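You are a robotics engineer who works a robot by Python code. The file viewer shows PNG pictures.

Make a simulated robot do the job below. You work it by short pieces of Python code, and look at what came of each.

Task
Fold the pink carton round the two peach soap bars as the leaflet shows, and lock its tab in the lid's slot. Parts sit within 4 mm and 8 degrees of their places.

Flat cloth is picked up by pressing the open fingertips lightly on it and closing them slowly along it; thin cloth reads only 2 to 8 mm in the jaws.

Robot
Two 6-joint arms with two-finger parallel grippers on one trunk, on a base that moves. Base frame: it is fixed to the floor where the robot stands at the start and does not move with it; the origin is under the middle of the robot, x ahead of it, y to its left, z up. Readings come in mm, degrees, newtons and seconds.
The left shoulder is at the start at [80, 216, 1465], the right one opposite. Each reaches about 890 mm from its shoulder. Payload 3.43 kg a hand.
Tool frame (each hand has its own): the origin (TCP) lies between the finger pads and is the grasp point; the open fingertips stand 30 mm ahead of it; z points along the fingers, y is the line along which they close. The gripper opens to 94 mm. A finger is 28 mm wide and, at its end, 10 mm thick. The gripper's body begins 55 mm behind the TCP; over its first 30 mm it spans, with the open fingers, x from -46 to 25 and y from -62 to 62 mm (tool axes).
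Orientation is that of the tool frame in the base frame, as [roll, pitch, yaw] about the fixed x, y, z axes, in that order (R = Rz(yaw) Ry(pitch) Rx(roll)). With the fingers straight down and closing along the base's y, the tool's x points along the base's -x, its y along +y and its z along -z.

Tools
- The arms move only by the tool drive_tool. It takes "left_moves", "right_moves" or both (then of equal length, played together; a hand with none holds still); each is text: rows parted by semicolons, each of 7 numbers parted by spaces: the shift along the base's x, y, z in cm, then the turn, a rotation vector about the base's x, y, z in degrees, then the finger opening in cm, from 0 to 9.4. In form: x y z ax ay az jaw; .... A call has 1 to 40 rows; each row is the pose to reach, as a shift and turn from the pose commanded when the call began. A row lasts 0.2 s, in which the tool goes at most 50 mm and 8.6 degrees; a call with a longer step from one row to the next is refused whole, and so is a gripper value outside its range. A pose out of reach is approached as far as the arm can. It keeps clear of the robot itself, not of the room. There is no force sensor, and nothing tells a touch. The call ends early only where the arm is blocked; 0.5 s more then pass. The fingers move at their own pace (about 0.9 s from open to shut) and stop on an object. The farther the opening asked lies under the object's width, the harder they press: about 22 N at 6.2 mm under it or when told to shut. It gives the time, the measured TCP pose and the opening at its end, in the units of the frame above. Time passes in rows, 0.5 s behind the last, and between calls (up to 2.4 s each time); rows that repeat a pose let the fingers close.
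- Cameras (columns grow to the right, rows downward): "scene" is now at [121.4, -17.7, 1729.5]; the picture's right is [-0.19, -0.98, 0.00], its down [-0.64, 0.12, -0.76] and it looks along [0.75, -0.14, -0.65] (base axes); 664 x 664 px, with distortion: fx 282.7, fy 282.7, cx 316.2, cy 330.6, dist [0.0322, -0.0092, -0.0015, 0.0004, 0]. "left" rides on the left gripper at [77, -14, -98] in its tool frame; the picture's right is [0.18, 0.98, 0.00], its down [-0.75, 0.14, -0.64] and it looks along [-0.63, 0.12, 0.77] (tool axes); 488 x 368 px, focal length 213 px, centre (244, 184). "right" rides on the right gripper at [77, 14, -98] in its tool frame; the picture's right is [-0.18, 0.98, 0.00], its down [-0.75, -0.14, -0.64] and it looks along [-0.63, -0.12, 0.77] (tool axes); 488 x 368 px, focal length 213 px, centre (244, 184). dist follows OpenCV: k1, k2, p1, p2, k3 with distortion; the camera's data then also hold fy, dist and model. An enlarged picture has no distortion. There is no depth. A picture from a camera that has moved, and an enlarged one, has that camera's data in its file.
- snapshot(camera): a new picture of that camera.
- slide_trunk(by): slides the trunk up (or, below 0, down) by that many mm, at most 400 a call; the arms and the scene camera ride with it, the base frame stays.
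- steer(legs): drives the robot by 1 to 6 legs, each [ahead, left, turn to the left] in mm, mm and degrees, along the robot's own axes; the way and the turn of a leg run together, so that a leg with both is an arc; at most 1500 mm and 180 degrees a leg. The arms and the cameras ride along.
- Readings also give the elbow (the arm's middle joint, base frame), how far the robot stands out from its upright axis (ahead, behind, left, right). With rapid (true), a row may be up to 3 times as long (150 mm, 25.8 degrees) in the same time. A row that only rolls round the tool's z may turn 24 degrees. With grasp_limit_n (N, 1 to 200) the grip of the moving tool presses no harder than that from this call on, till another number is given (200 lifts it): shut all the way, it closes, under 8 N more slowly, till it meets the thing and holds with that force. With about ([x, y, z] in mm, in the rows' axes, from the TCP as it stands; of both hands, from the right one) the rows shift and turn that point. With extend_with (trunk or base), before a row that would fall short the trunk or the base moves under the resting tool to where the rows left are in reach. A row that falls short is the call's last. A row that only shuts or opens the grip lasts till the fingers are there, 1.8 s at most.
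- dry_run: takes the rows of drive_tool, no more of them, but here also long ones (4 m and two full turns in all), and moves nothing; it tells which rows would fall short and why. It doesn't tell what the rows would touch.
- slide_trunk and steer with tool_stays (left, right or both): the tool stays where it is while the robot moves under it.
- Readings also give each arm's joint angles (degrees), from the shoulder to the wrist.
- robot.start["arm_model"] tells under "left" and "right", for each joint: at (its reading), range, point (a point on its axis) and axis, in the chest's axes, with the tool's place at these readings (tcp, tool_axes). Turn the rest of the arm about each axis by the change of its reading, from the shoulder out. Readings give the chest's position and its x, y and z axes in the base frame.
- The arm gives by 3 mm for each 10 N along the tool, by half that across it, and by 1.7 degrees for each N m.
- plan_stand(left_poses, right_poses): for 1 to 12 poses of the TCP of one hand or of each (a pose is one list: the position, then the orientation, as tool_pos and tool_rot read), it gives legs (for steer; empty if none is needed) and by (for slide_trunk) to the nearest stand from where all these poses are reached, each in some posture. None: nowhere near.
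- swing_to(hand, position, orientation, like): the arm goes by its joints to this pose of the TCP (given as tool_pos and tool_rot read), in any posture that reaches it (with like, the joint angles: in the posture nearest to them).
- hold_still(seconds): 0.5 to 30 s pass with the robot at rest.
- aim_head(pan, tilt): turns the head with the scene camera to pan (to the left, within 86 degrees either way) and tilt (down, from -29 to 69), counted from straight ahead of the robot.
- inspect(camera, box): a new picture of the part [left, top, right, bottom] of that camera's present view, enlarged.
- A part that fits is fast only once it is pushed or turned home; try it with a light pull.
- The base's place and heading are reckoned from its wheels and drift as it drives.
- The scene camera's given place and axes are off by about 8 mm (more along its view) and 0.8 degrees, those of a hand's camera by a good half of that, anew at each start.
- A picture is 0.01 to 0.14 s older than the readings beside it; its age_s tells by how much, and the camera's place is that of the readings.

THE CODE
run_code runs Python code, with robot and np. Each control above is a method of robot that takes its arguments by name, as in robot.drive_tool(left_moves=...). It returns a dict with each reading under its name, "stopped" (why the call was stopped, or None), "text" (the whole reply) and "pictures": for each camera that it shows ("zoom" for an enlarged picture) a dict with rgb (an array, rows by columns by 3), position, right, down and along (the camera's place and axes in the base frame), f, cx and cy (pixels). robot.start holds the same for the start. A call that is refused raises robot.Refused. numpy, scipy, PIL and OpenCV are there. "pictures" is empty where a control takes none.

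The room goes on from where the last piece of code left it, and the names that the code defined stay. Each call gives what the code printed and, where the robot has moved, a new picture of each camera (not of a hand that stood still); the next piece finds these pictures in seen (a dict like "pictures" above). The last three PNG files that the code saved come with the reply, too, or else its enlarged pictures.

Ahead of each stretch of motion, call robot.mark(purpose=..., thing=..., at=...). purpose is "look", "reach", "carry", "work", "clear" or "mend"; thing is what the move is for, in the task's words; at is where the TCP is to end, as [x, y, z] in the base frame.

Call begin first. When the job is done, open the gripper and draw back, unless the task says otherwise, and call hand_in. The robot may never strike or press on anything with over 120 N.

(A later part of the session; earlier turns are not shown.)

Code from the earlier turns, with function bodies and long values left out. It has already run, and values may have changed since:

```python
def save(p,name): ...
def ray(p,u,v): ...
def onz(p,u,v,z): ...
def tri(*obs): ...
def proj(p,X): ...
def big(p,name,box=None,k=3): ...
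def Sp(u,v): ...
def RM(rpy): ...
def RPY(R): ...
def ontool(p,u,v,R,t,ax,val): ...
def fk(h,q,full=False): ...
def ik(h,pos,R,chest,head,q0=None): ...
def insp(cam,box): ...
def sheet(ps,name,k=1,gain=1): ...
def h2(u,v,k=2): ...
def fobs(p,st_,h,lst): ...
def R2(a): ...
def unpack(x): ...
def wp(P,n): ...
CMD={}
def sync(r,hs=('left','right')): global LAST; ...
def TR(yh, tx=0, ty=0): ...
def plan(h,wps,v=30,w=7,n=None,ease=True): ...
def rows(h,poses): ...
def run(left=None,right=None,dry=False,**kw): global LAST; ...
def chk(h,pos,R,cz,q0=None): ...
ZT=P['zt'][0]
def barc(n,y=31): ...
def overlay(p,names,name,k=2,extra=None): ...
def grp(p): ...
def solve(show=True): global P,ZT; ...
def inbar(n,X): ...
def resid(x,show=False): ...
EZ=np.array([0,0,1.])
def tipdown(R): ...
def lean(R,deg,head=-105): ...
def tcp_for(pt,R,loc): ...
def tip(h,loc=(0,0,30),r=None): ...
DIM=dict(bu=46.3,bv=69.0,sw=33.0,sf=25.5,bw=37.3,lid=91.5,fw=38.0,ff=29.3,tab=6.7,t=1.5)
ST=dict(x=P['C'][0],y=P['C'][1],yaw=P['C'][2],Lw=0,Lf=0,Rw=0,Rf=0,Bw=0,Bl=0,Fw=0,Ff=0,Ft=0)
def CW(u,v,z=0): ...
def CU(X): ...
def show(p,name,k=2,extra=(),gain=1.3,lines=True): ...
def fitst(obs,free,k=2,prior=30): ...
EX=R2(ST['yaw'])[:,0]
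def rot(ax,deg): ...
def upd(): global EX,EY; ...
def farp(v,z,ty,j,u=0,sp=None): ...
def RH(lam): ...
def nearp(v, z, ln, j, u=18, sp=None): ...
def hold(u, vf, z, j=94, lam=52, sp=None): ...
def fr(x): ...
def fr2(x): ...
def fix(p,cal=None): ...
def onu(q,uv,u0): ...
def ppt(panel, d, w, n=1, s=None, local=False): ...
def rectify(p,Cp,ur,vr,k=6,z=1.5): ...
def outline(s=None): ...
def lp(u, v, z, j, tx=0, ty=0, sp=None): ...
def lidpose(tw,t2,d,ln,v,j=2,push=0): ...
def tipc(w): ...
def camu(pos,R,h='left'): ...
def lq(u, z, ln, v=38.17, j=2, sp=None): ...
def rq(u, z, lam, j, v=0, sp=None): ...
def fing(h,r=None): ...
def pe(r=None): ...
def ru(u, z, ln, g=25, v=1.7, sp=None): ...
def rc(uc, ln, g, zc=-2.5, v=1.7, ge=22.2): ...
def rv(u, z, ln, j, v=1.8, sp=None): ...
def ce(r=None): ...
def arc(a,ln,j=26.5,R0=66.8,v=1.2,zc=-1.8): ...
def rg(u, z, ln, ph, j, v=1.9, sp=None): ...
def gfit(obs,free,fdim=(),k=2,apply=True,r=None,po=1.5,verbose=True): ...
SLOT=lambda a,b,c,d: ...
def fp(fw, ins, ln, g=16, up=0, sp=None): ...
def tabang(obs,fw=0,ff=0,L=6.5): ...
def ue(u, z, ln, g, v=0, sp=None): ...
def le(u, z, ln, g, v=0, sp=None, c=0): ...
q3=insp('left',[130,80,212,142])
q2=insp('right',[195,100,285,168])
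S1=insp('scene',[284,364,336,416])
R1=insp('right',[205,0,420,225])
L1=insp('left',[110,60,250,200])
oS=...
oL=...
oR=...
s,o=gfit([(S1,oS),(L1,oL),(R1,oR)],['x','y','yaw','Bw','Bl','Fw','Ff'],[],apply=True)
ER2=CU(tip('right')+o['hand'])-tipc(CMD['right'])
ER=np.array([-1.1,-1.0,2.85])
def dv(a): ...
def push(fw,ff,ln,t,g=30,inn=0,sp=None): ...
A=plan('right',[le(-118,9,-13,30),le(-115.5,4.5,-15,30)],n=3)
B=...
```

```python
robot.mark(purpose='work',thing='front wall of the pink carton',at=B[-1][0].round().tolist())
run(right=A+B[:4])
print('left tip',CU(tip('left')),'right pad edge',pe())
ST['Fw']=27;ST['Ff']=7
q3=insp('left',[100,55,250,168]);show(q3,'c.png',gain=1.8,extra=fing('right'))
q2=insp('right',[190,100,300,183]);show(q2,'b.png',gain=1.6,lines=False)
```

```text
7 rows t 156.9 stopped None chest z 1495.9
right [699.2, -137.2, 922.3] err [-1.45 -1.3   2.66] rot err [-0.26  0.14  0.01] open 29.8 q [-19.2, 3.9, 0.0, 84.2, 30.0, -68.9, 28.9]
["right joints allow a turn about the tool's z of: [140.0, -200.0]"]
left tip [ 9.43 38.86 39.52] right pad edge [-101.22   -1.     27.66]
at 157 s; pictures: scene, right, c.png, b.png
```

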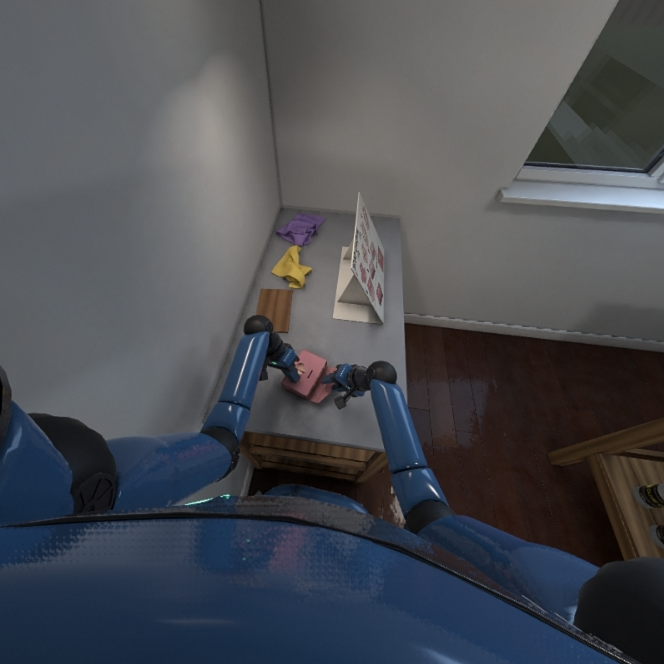

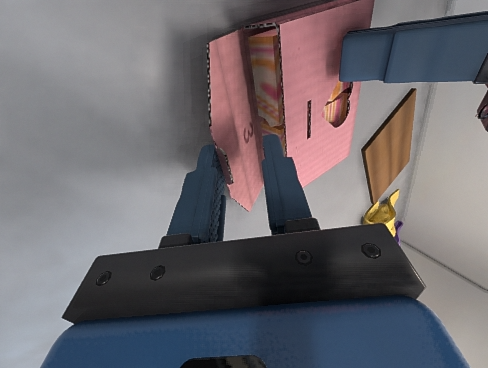

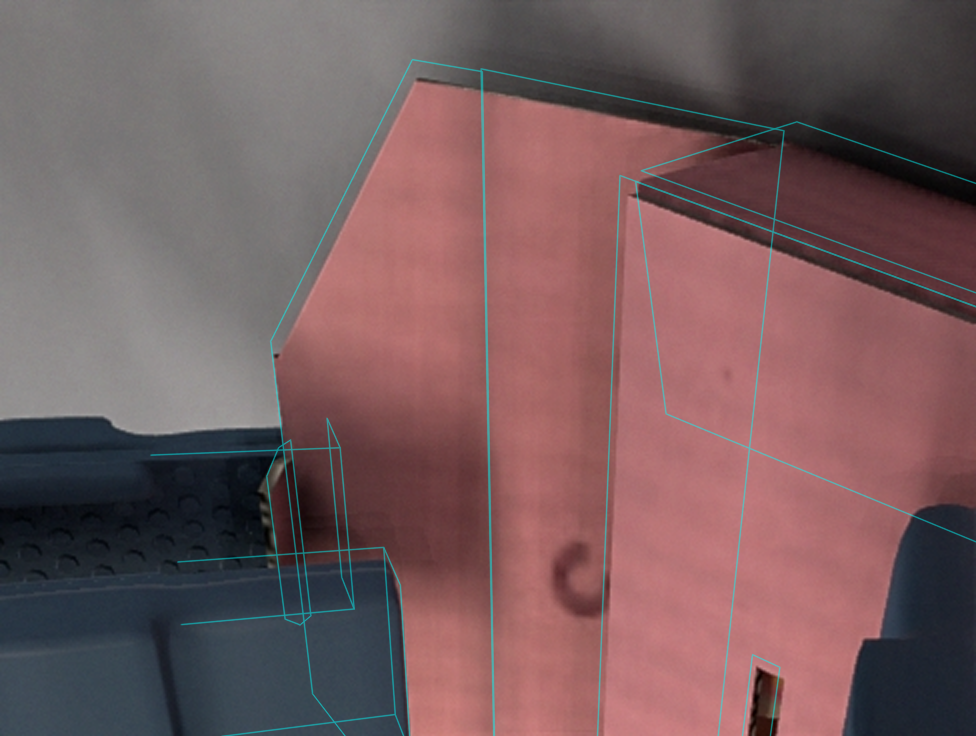

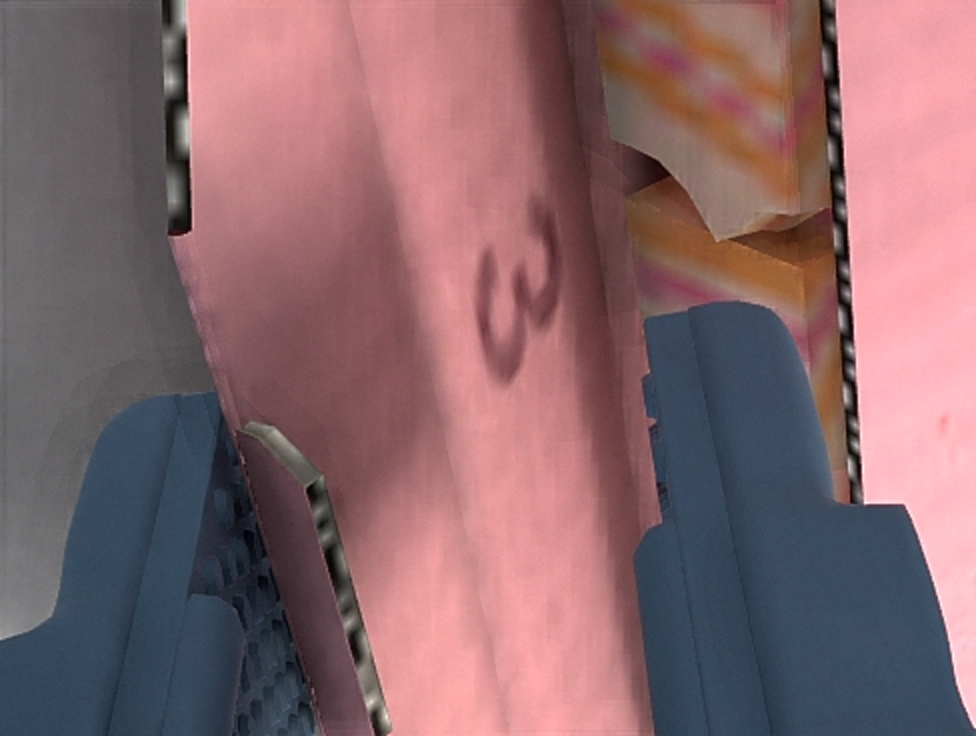

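```python
run(right=B[4:])
print('left tip',CU(tip('left')),'right pad edge',pe())
ST['Fw']=88;ST['Ff']=31
q3=insp('left',[130,55,330,205]);show(q3,'c.png',gain=1.8,extra=fing('right'))
q2=insp('right',[130,10,350,176]);show(q2,'b.png',gain=1.6)
q1=insp('scene',[284,356,340,412]);show(q1,'a.png',gain=1.4)
```

```text
6 rows t 158.6 stopped None chest z 1496.1
right [747.5, -161.7, 952.1] err [-2.56  0.6   3.2 ] rot err [-0.08  0.27  0.01] open 30.3 q [-21.2, 5.5, 0.0, 81.0, 44.5, -59.9, 23.2]
["right joints allow a turn about the tool's z of: [150.0, -190.0]"]
left tip [ 9.52 38.8  39.5 ] right pad edge [-38.94   0.22  59.65]
at 159 s; pictures: scene, right, c.png, b.png, a.png
```

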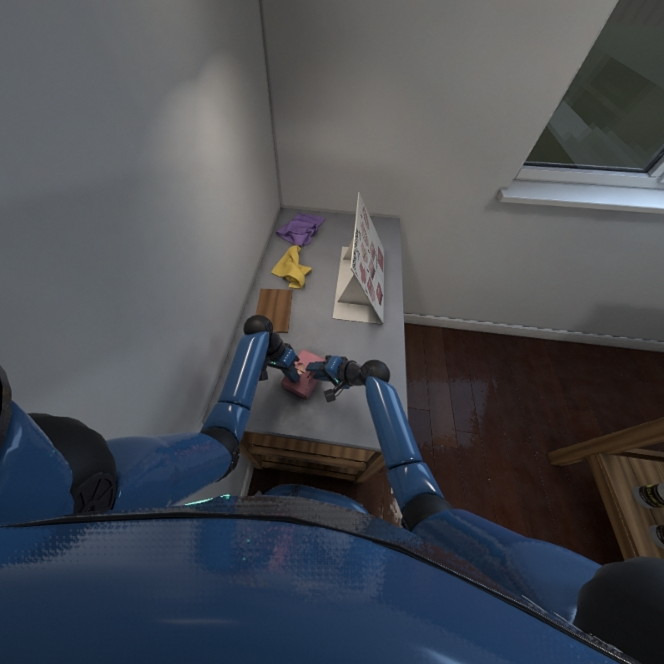

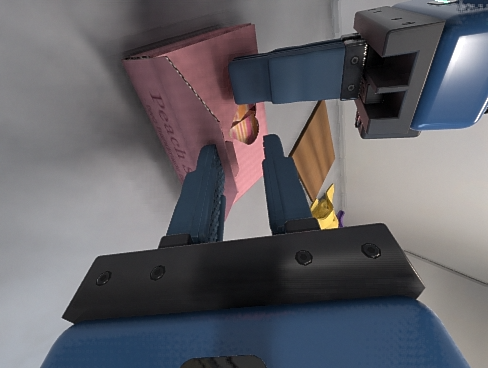

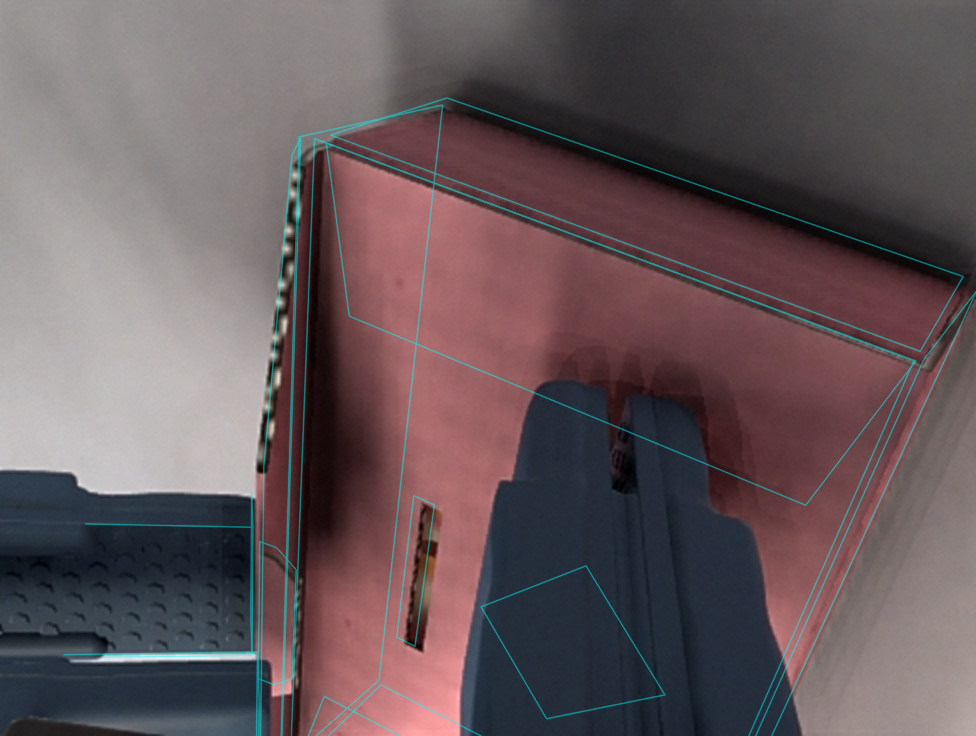

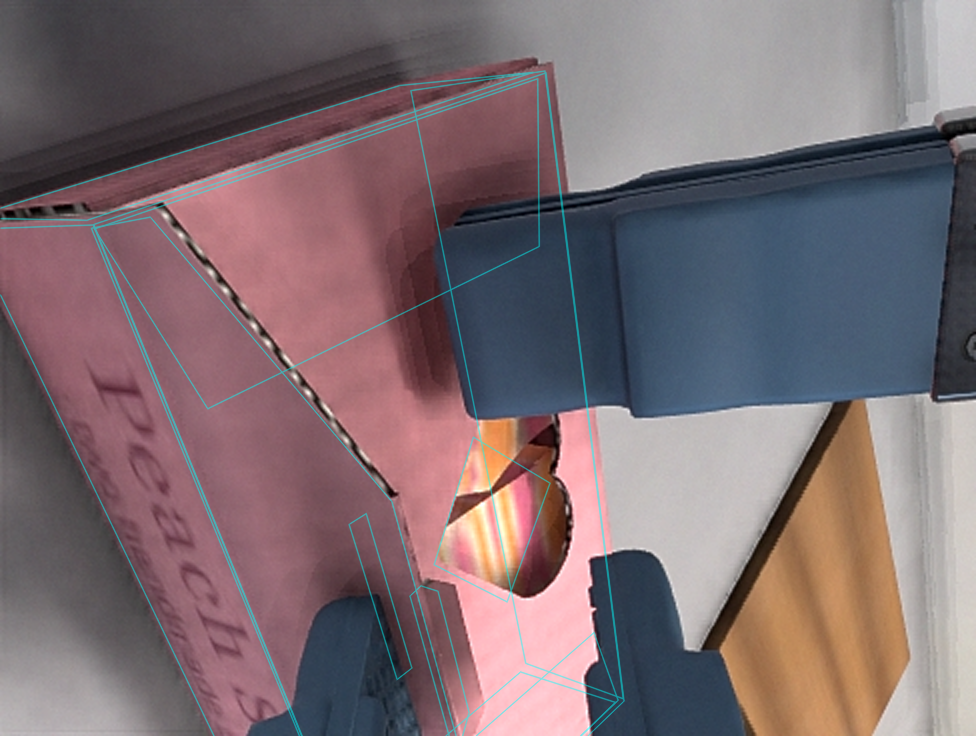

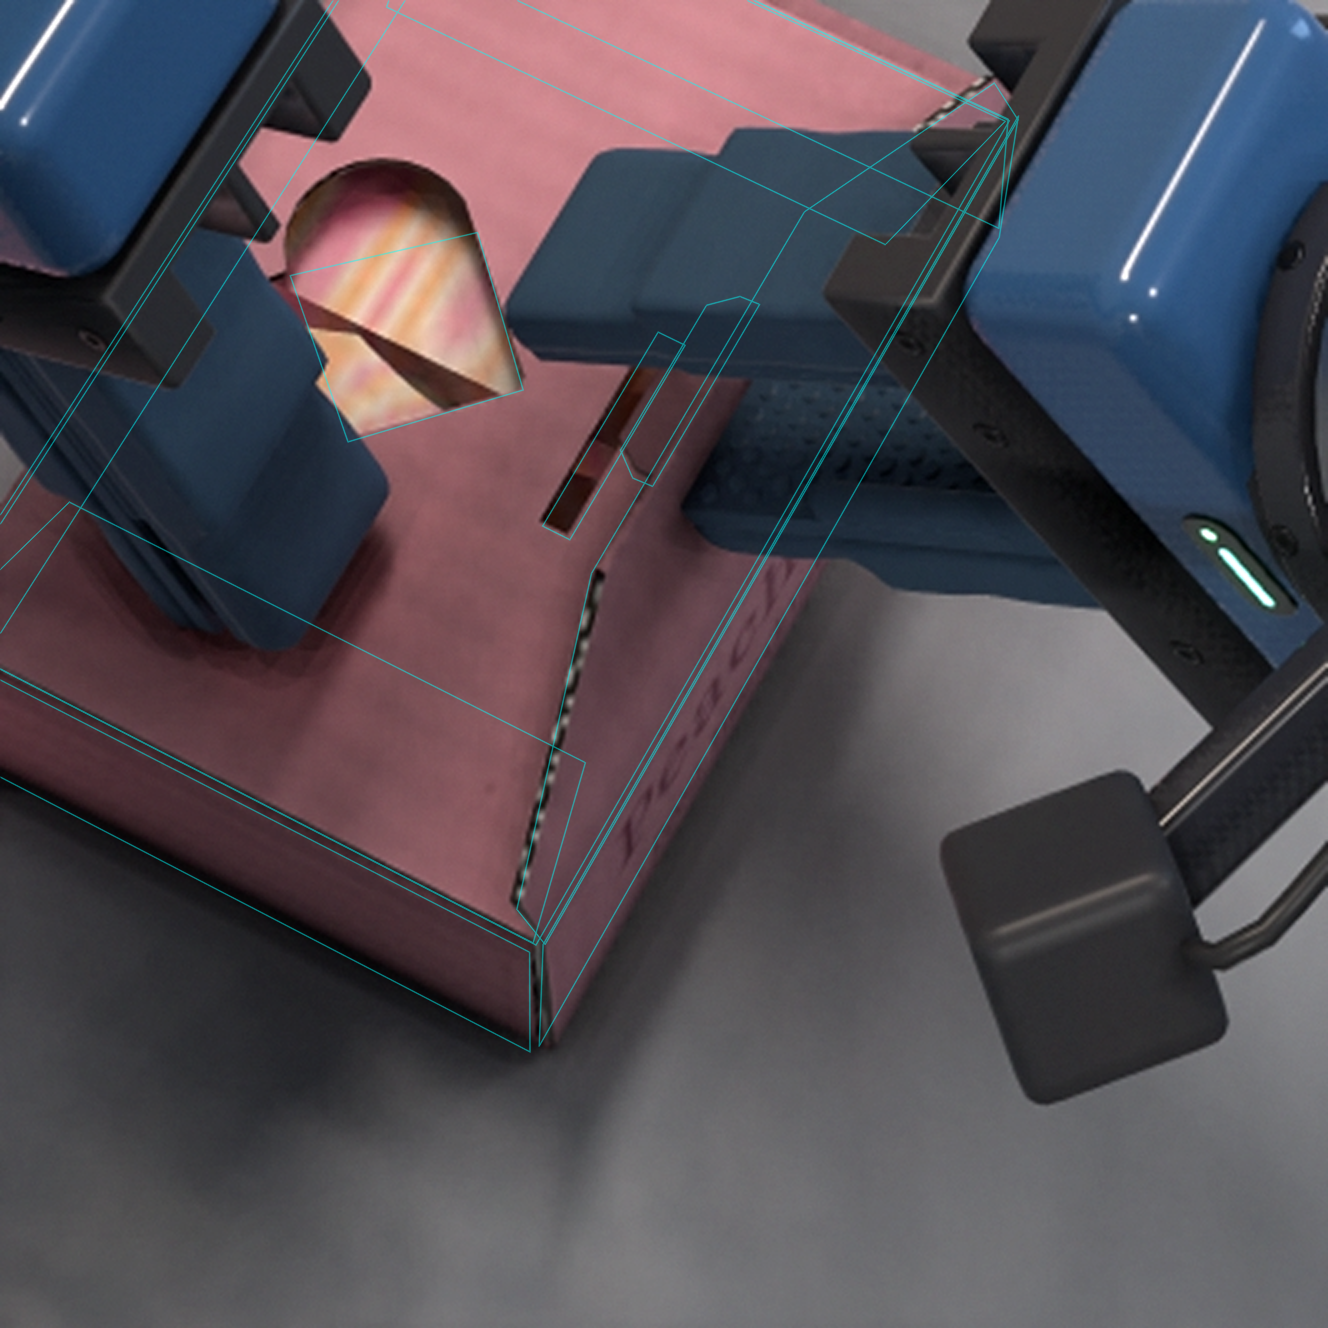

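```python
B=[push(fw,ff,-50,t) for fw,ff,t in ((90,39,4.2),(90,49.5,2.7),(88.5,60,10),(86.5,70,10.8),(85.5,74,11))]
for p,R,j in B: print(CU(p+R@np.array([0,-15,30.]))+ER,'rail',CU(p+R@np.array([0,62,-55.]))[[0,2]].round())
robot.mark(purpose='work',thing='front flap and tab of the pink carton',at=B[-1][0].round().tolist())
run(right=B)
print('left tip',CU(tip('left')),'right pad edge',pe())
ST['Fw']=85.5;ST['Ff']=74
L1=insp('left',[165,130,260,212]);show(L1,'c.png',gain=2.0,lines=False)
R1=insp('right',[110,20,300,180]);show(R1,'b.png',gain=1.6,lines=False)
S1=insp('scene',[296,364,324,400]);show(S1,'a.png',gain=1.7,lines=False)
```

```text
[-32.81  -0.    58.36] rail [-47. 169.]
[-28.32  -0.    56.33] rail [-43. 167.]
[-27.6   -0.    55.36] rail [-42. 166.]
[-27.78   0.    53.01] rail [-42. 164.]
[-28.01   0.    52.13] rail [-43. 163.]
5 rows t 159.8 stopped None chest z 1496.2
right [756.4, -165.9, 946.0] err [-1.85  0.77  4.43] rot err [-0.17  0.32  0.11] open 29.7 q [-22.3, 6.7, 0.0, 78.5, 44.7, -58.2, 23.0]
["right joints allow a turn about the tool's z of: [150.0, -190.0]"]
left tip [ 9.88 38.69 39.6 ] right pad edge [-28.92   0.68  53.78]
at 160 s; pictures: scene, right, c.png, b.png, a.png
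```

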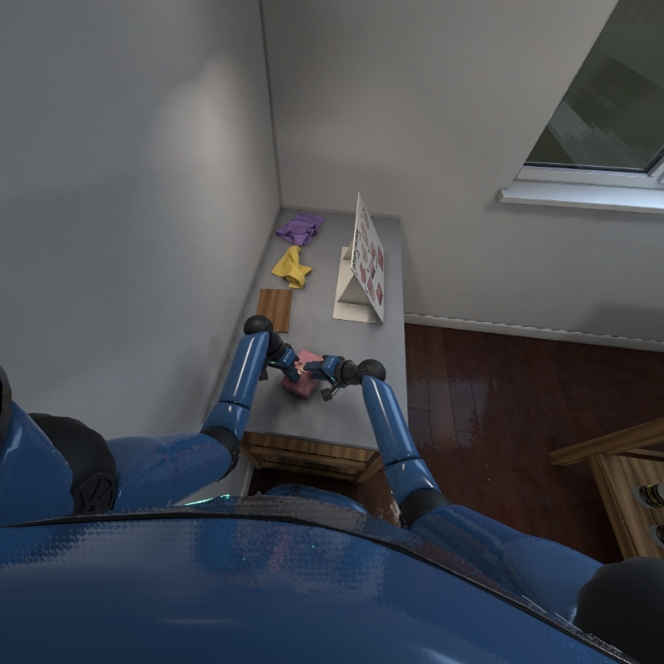

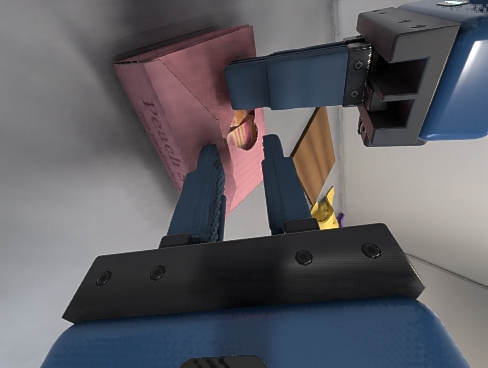

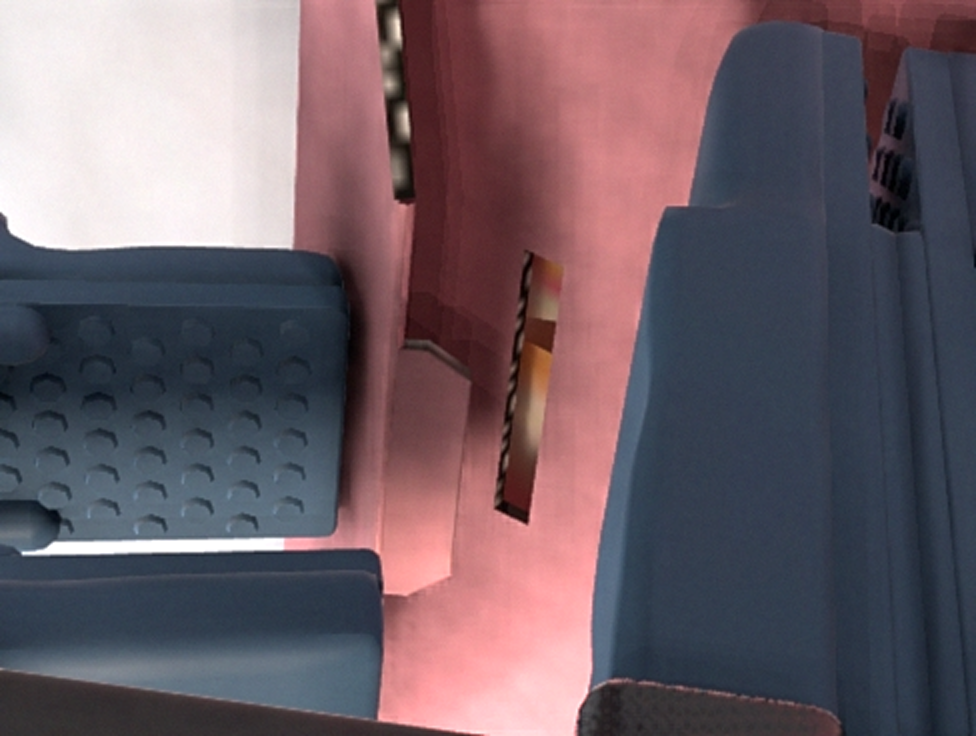

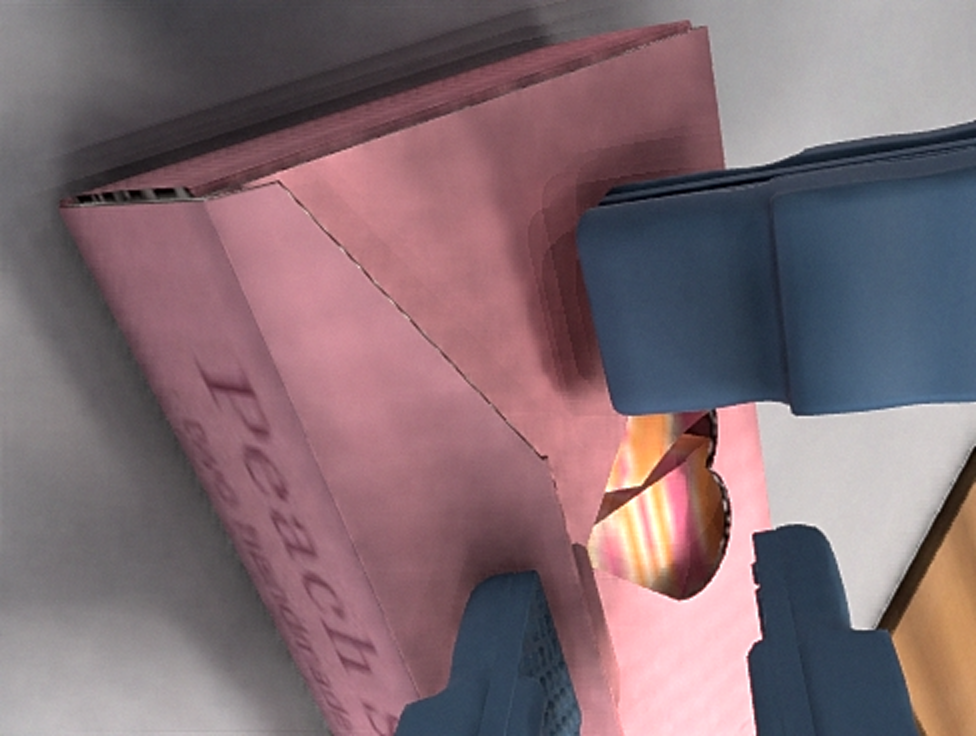

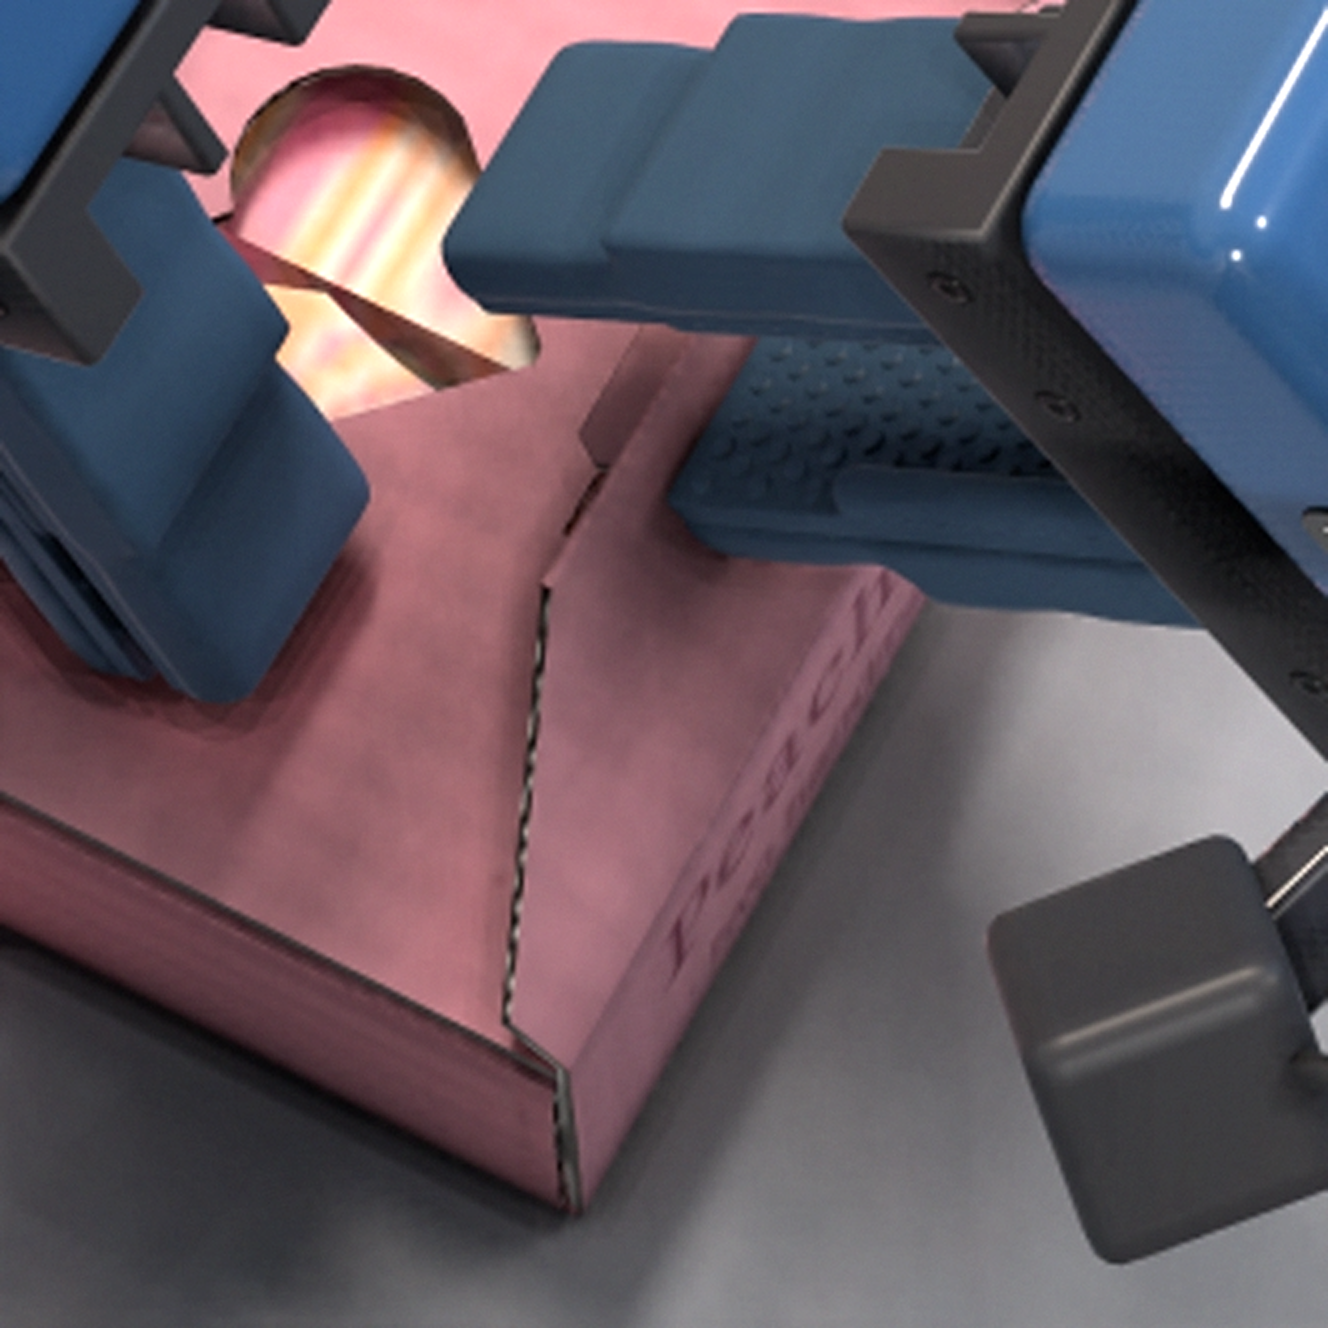

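```python
oL=SLOT((564,268),(526,250),(528,524),(495,510))+[(('Ft','tab',12,-.85),(470,380)),(('Ft','tab',-12,-.85),(451,575)),(('Ft',0,15,-.85),(402,349)),(('Ff','ff',29.8,-1),(396,201)),(('Ff','ff',29.8,1),(414,200)),(('T',13.7,-16.05,29.8),(345,307))]
oS=[(('Ff',8.3,68.4,-1),(514,1022)),(('Ff','ff',29.8,-1),(551,588)),(('Fw','fw',68.4,-1),(572,1071)),(('Fw',0,68.4,-1),(582,1207)),(('Ft','tab',12,-.85),(581,437)),(('T',13.7,-16.05,29.8),(668,499))]
oR=[(('Ff',8.3,68.4,-1),(278,184)),(('Ff','ff',29.8,-1),(543,459)),(('Fw','fw',68.4,-1),(204,202)),(('Fw',0,68.4,-1),(62,206)),(('Bl',0,68.5,-1),(707,27)),(('T',13.7,-16.05,29.8),(536,571)),(('T',13.7,16.05,29.8),(752,535))]
STb=dict(ST)
s,o=gfit([(S1,oS),(L1,oL),(R1,oR)],['x','y','Bw','Fw','Ff','Ft'],[],apply=False)
def rep(s):
    P=lambda *a:ppt(*a,s=s,local=True)[[0,2]].round(1)
    print('slot',P('Bl',68.7,0,-1),P('Bl',64.5,0,-1),'lid edge',P('Bl',92.3,0,-1),'H2',P('Ff',0,0,0),'H3',P('Ft',0,0,0),'tip in/out',P('Ft',DIM['tab'],0,.85),P('Ft',DIM['tab'],0,-.85))
rep(s)
print('pad edge',R2(s['yaw']).T@(tip('right',(0,-15,30))+o['hand']-np.array([s['x'],s['y'],ZT])))
```

```text
{'x': 793.8, 'y': -187.6, 'yaw': -28.1, 'Lw': 92.0, 'Lf': 88.0, 'Rw': 90.0, 'Rf': 90.0, 'Bw': 92.6, 'Bl': 87.2, 'Fw': 89.5, 'Ff': 55.0, 'Ft': 73.8} {} {'left': array([-1.85, -0.42, -0.37]), 'right': array([-0.77, -1.25,  1.02]), 'hand': array([ 0.04, -0.15,  1.11])}
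scene [[-0.3, -0.1], [-0.1, -0.4], [0.3, 0.4], [-0.4, 0.4], [0.1, -0.3], [0.3, 0.0]]
left [[0.1, -0.1], [0.0, -0.0], [-0.1, 0.3], [-0.2, -0.0], [0.0, -0.1], [-0.3, -0.2], [-0.3, 0.0], [0.1, 0.1], [0.6, -0.1], [0.1, 0.1]]
right [[0.3, -0.3], [0.5, 0.1], [-0.7, -0.0], [0.1, -0.1], [-0.1, 0.4], [-0.2, -0.0], [0.2, -0.2]]
slot [-22.8  37. ] [-18.6  37. ] lid edge [-46.4  37.1] H2 [-47.9  38.6] H3 [-24.4  55.3] tip in/out [-19.8  50.6] [-18.8  52. ]
pad edge [-29.96   1.27  54.77]
at 160 s; pictures: none, as the robot has not moved
```

```python
def rel(h,*steps):
    p,R,j=CMD[h];return [(p+EX*du+EZ*dz,R,j) for du,dz in steps]
run(right=rel('right',(1.5,-1.8),(2.7,-3.6),(3.4,-5),(3.4,-5)))
print('left tip',CU(tip('left')),'right pad edge',pe())
def look():
    global L1,R1,S1
    L1=insp('left',[165,130,260,212]);show(L1,'c.png',gain=2.0,lines=False)
    R1=insp('right',[110,20,300,180]);show(R1,'b.png',gain=1.6,lines=False)
    S1=insp('scene',[296,364,324,400]);show(S1,'a.png',gain=1.7,lines=False)
look()
```

```text
4 rows t 160.8 stopped None chest z 1496.1
right [759.3, -167.9, 940.6] err [-1.95  0.38  4.03] rot err [-0.17  0.32  0.11] open 29.8 q [-22.6, 7.2, 0.0, 77.0, 45.0, -57.3, 22.5]
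["right joints allow a turn about the tool's z of: [150.0, -190.0]"]
left tip [ 9.88 38.69 39.6 ] right pad edge [-25.45   0.28  48.34]
at 161 s; pictures: scene, right, c.png, b.png, a.png
```

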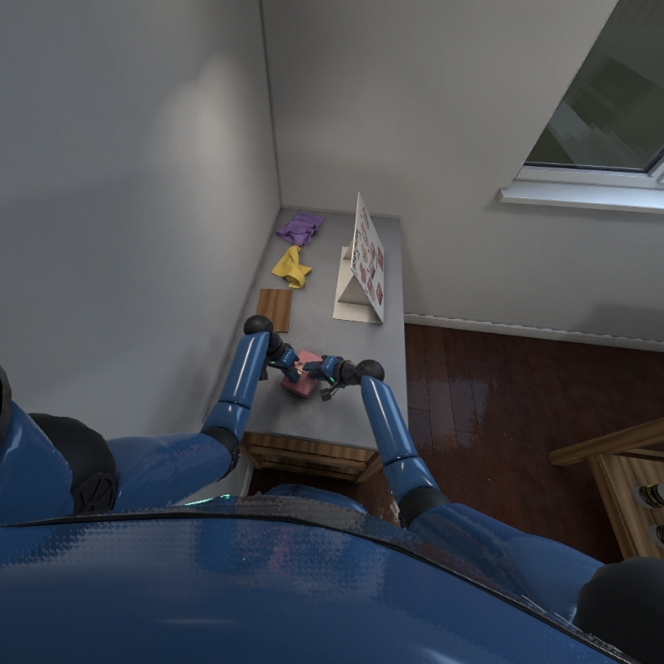

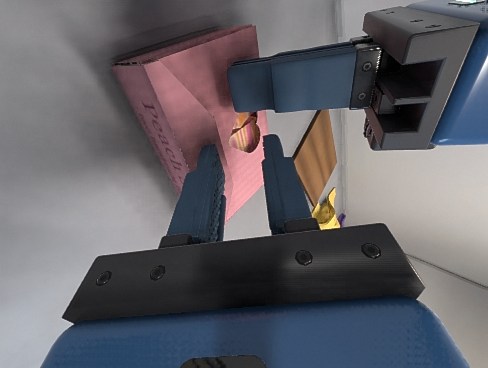

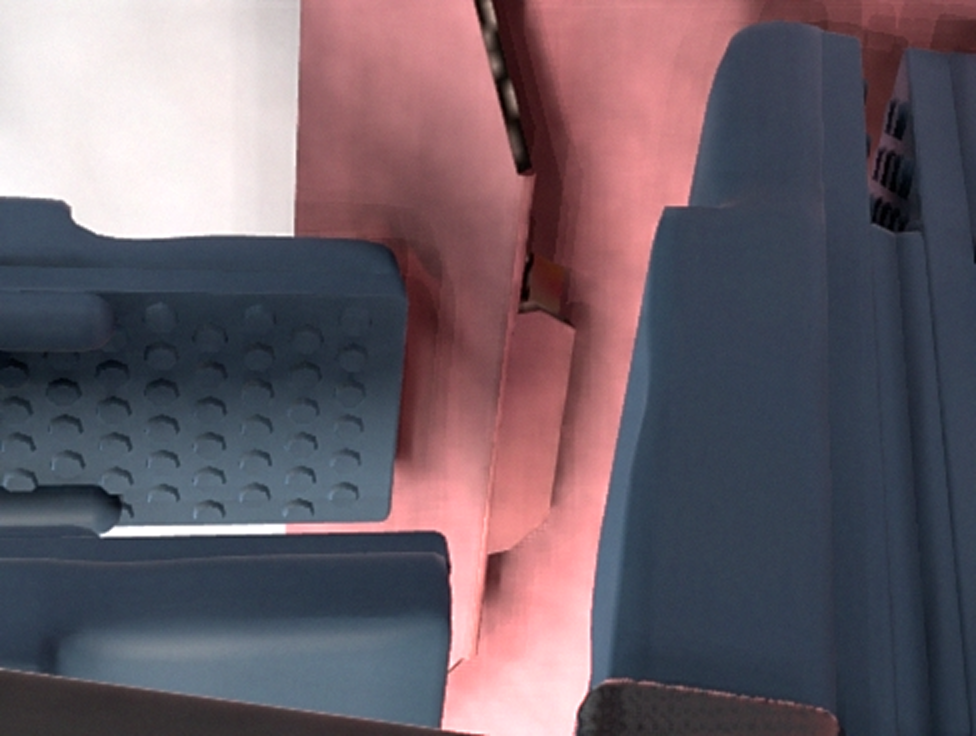

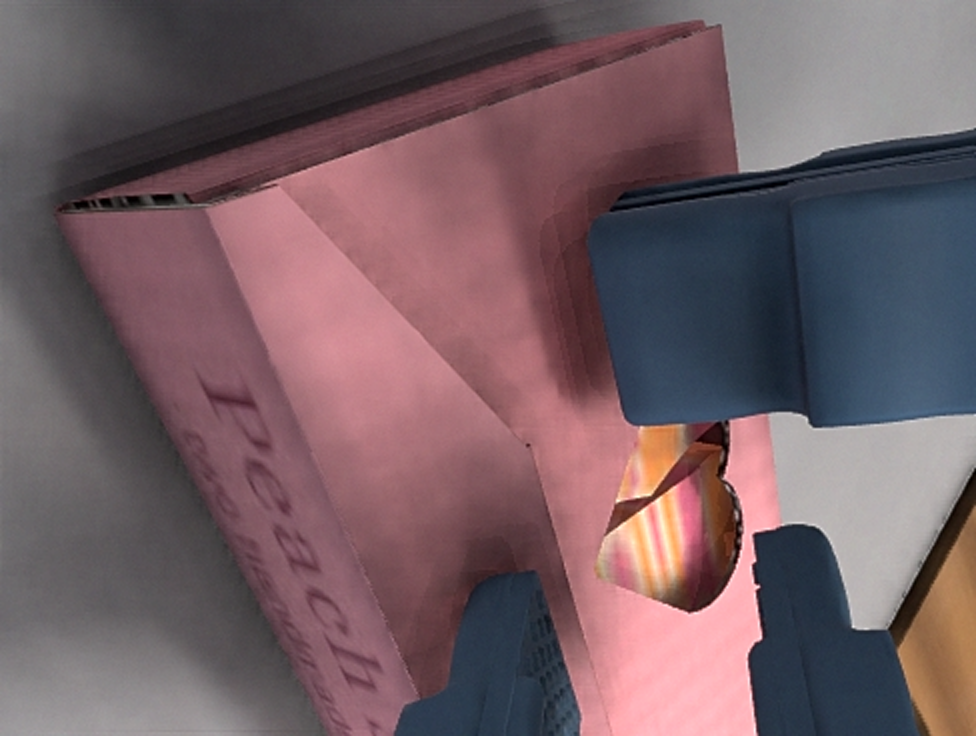

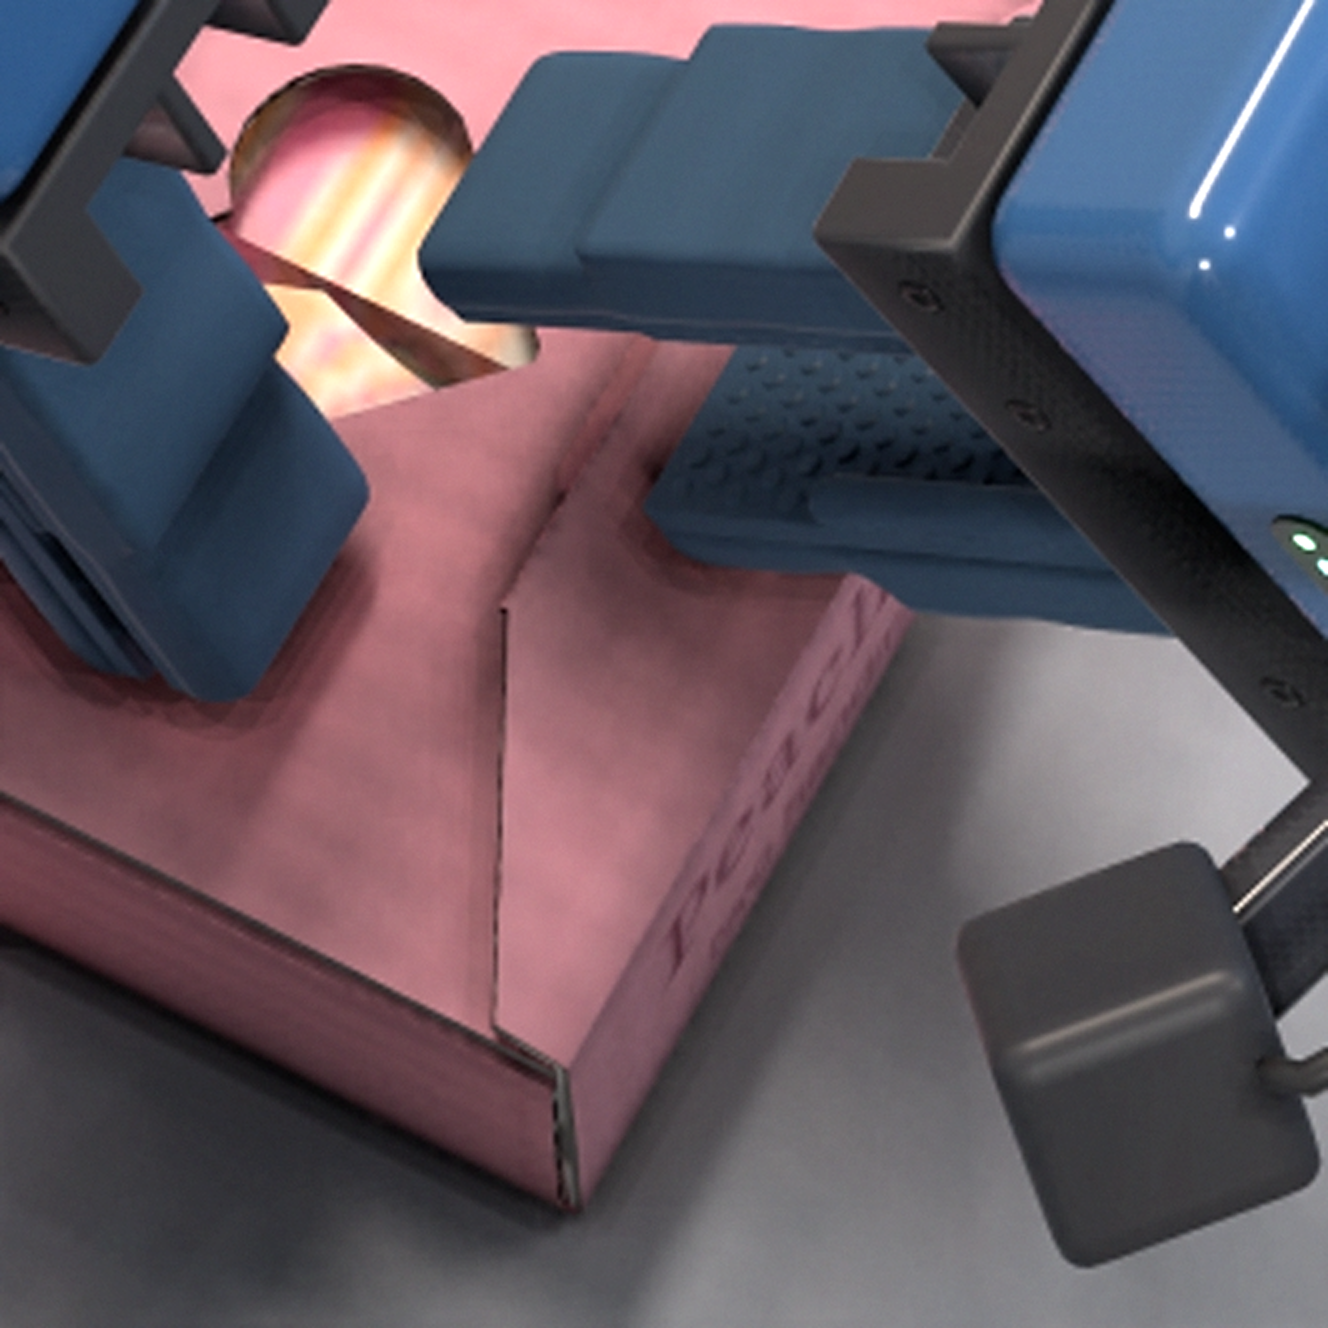

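```python
SL0=SLOT((564,268),(526,250),(528,524),(495,510))
def fit3(tipN,tipF,f3,padL,sf2,sf3,sH2,sB,spad,rf2,rf3,rH2,rB,rlid,g=16.05):
    global s,o
    oL=SL0+[(('Ff','ff',29.8,-1),f3),(('T',13.7,-g,29.8),padL)]+([(('Ft','tab',12,-.85),tipN),(('Ft','tab',-12,-.85),tipF)] if tipN else [])
    oS=[(('Ff',8.3,68.4,-1),sf2),(('Ff','ff',29.8,-1),sf3),(('Fw','fw',68.4,-1),sH2),(('Fw',0,68.4,-1),sB),(('T',13.7,-g,29.8),spad)]
    oR=[(('Ff',8.3,68.4,-1),rf2),(('Ff','ff',29.8,-1),rf3),(('Fw','fw',68.4,-1),rH2),(('Fw',0,68.4,-1),rB),(('Bl',0,68.5,-1),rlid),(('T',13.7,-16.05,29.8),(536,571)),(('T',13.7,16.05,29.8),(752,535))]
    s,o=gfit([(S1,oS),(L1,oL),(R1,oR)],['x','y','Bw','Fw','Ff','Ft'],[],apply=False);rep(s)
    print('pad edge',R2(s['yaw']).T@(tip('right',(0,-15,30))+o['hand']-np.array([s['x'],s['y'],ZT])))
fit3((574,329),(550,523),(517,175),(406,296),(497,1027),(507,609),(571,1070),(581,1207),(644,511),(276,186),(527,445),(208,207),(60,213),(720,25))
```

```text
{'x': 794.0, 'y': -187.7, 'yaw': -28.1, 'Lw': 92.0, 'Lf': 88.0, 'Rw': 90.0, 'Rf': 90.0, 'Bw': 92.8, 'Bl': 87.2, 'Fw': 89.2, 'Ff': 80.1, 'Ft': 64.9} {} {'left': array([-1.45,  0.11, -0.1 ]), 'right': array([-1.26, -0.53,  0.85]), 'hand': array([-0.54,  0.21,  1.14])}
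scene [[-0.1, -0.3], [-0.0, -0.2], [0.4, 0.4], [-0.5, 0.3], [0.3, -0.3]]
left [[-0.0, -0.1], [-0.0, -0.0], [-0.2, 0.2], [-0.3, -0.1], [0.4, -0.1], [-0.0, 0.1], [0.3, 0.2], [-0.2, -0.2]]
right [[0.9, -0.2], [0.3, 0.2], [-1.1, 0.3], [-0.0, -0.3], [0.1, 0.5], [-0.2, -0.1], [0.1, -0.3]]
slot [-23.   36.8] [-18.8  36.8] lid edge [-46.6  36.7] H2 [-48.   38.6] H3 [-19.7  44. ] tip in/out [-16.6  38.2] [-15.2  39.2]
pad edge [-27.27   1.14  49.4 ]
at 161 s; pictures: none, as the robot has not moved
```

```python
run(right=rel('right',(-1.5,.4),(-3.7,.4),(-5.3,.3),(-5.3,.3)))
print('left tip',CU(tip('left')),'right pad edge',pe())
look()
```

```text
4 rows t 161.7 stopped None chest z 1496.9
right [758.7, -166.6, 939.9] err [ 2.12 -0.82  3.03] rot err [-0.49 -0.08  0.01] open 28.9 q [-22.2, 6.9, 0.0, 77.1, 45.9, -57.2, 21.6]
["right joints allow a turn about the tool's z of: [150.0, -190.0]"]
left tip [ 8.91 36.25 39.24] right pad edge [-26.04   1.07  48.1 ]
at 162 s; pictures: scene, c.png, b.png, a.png
```

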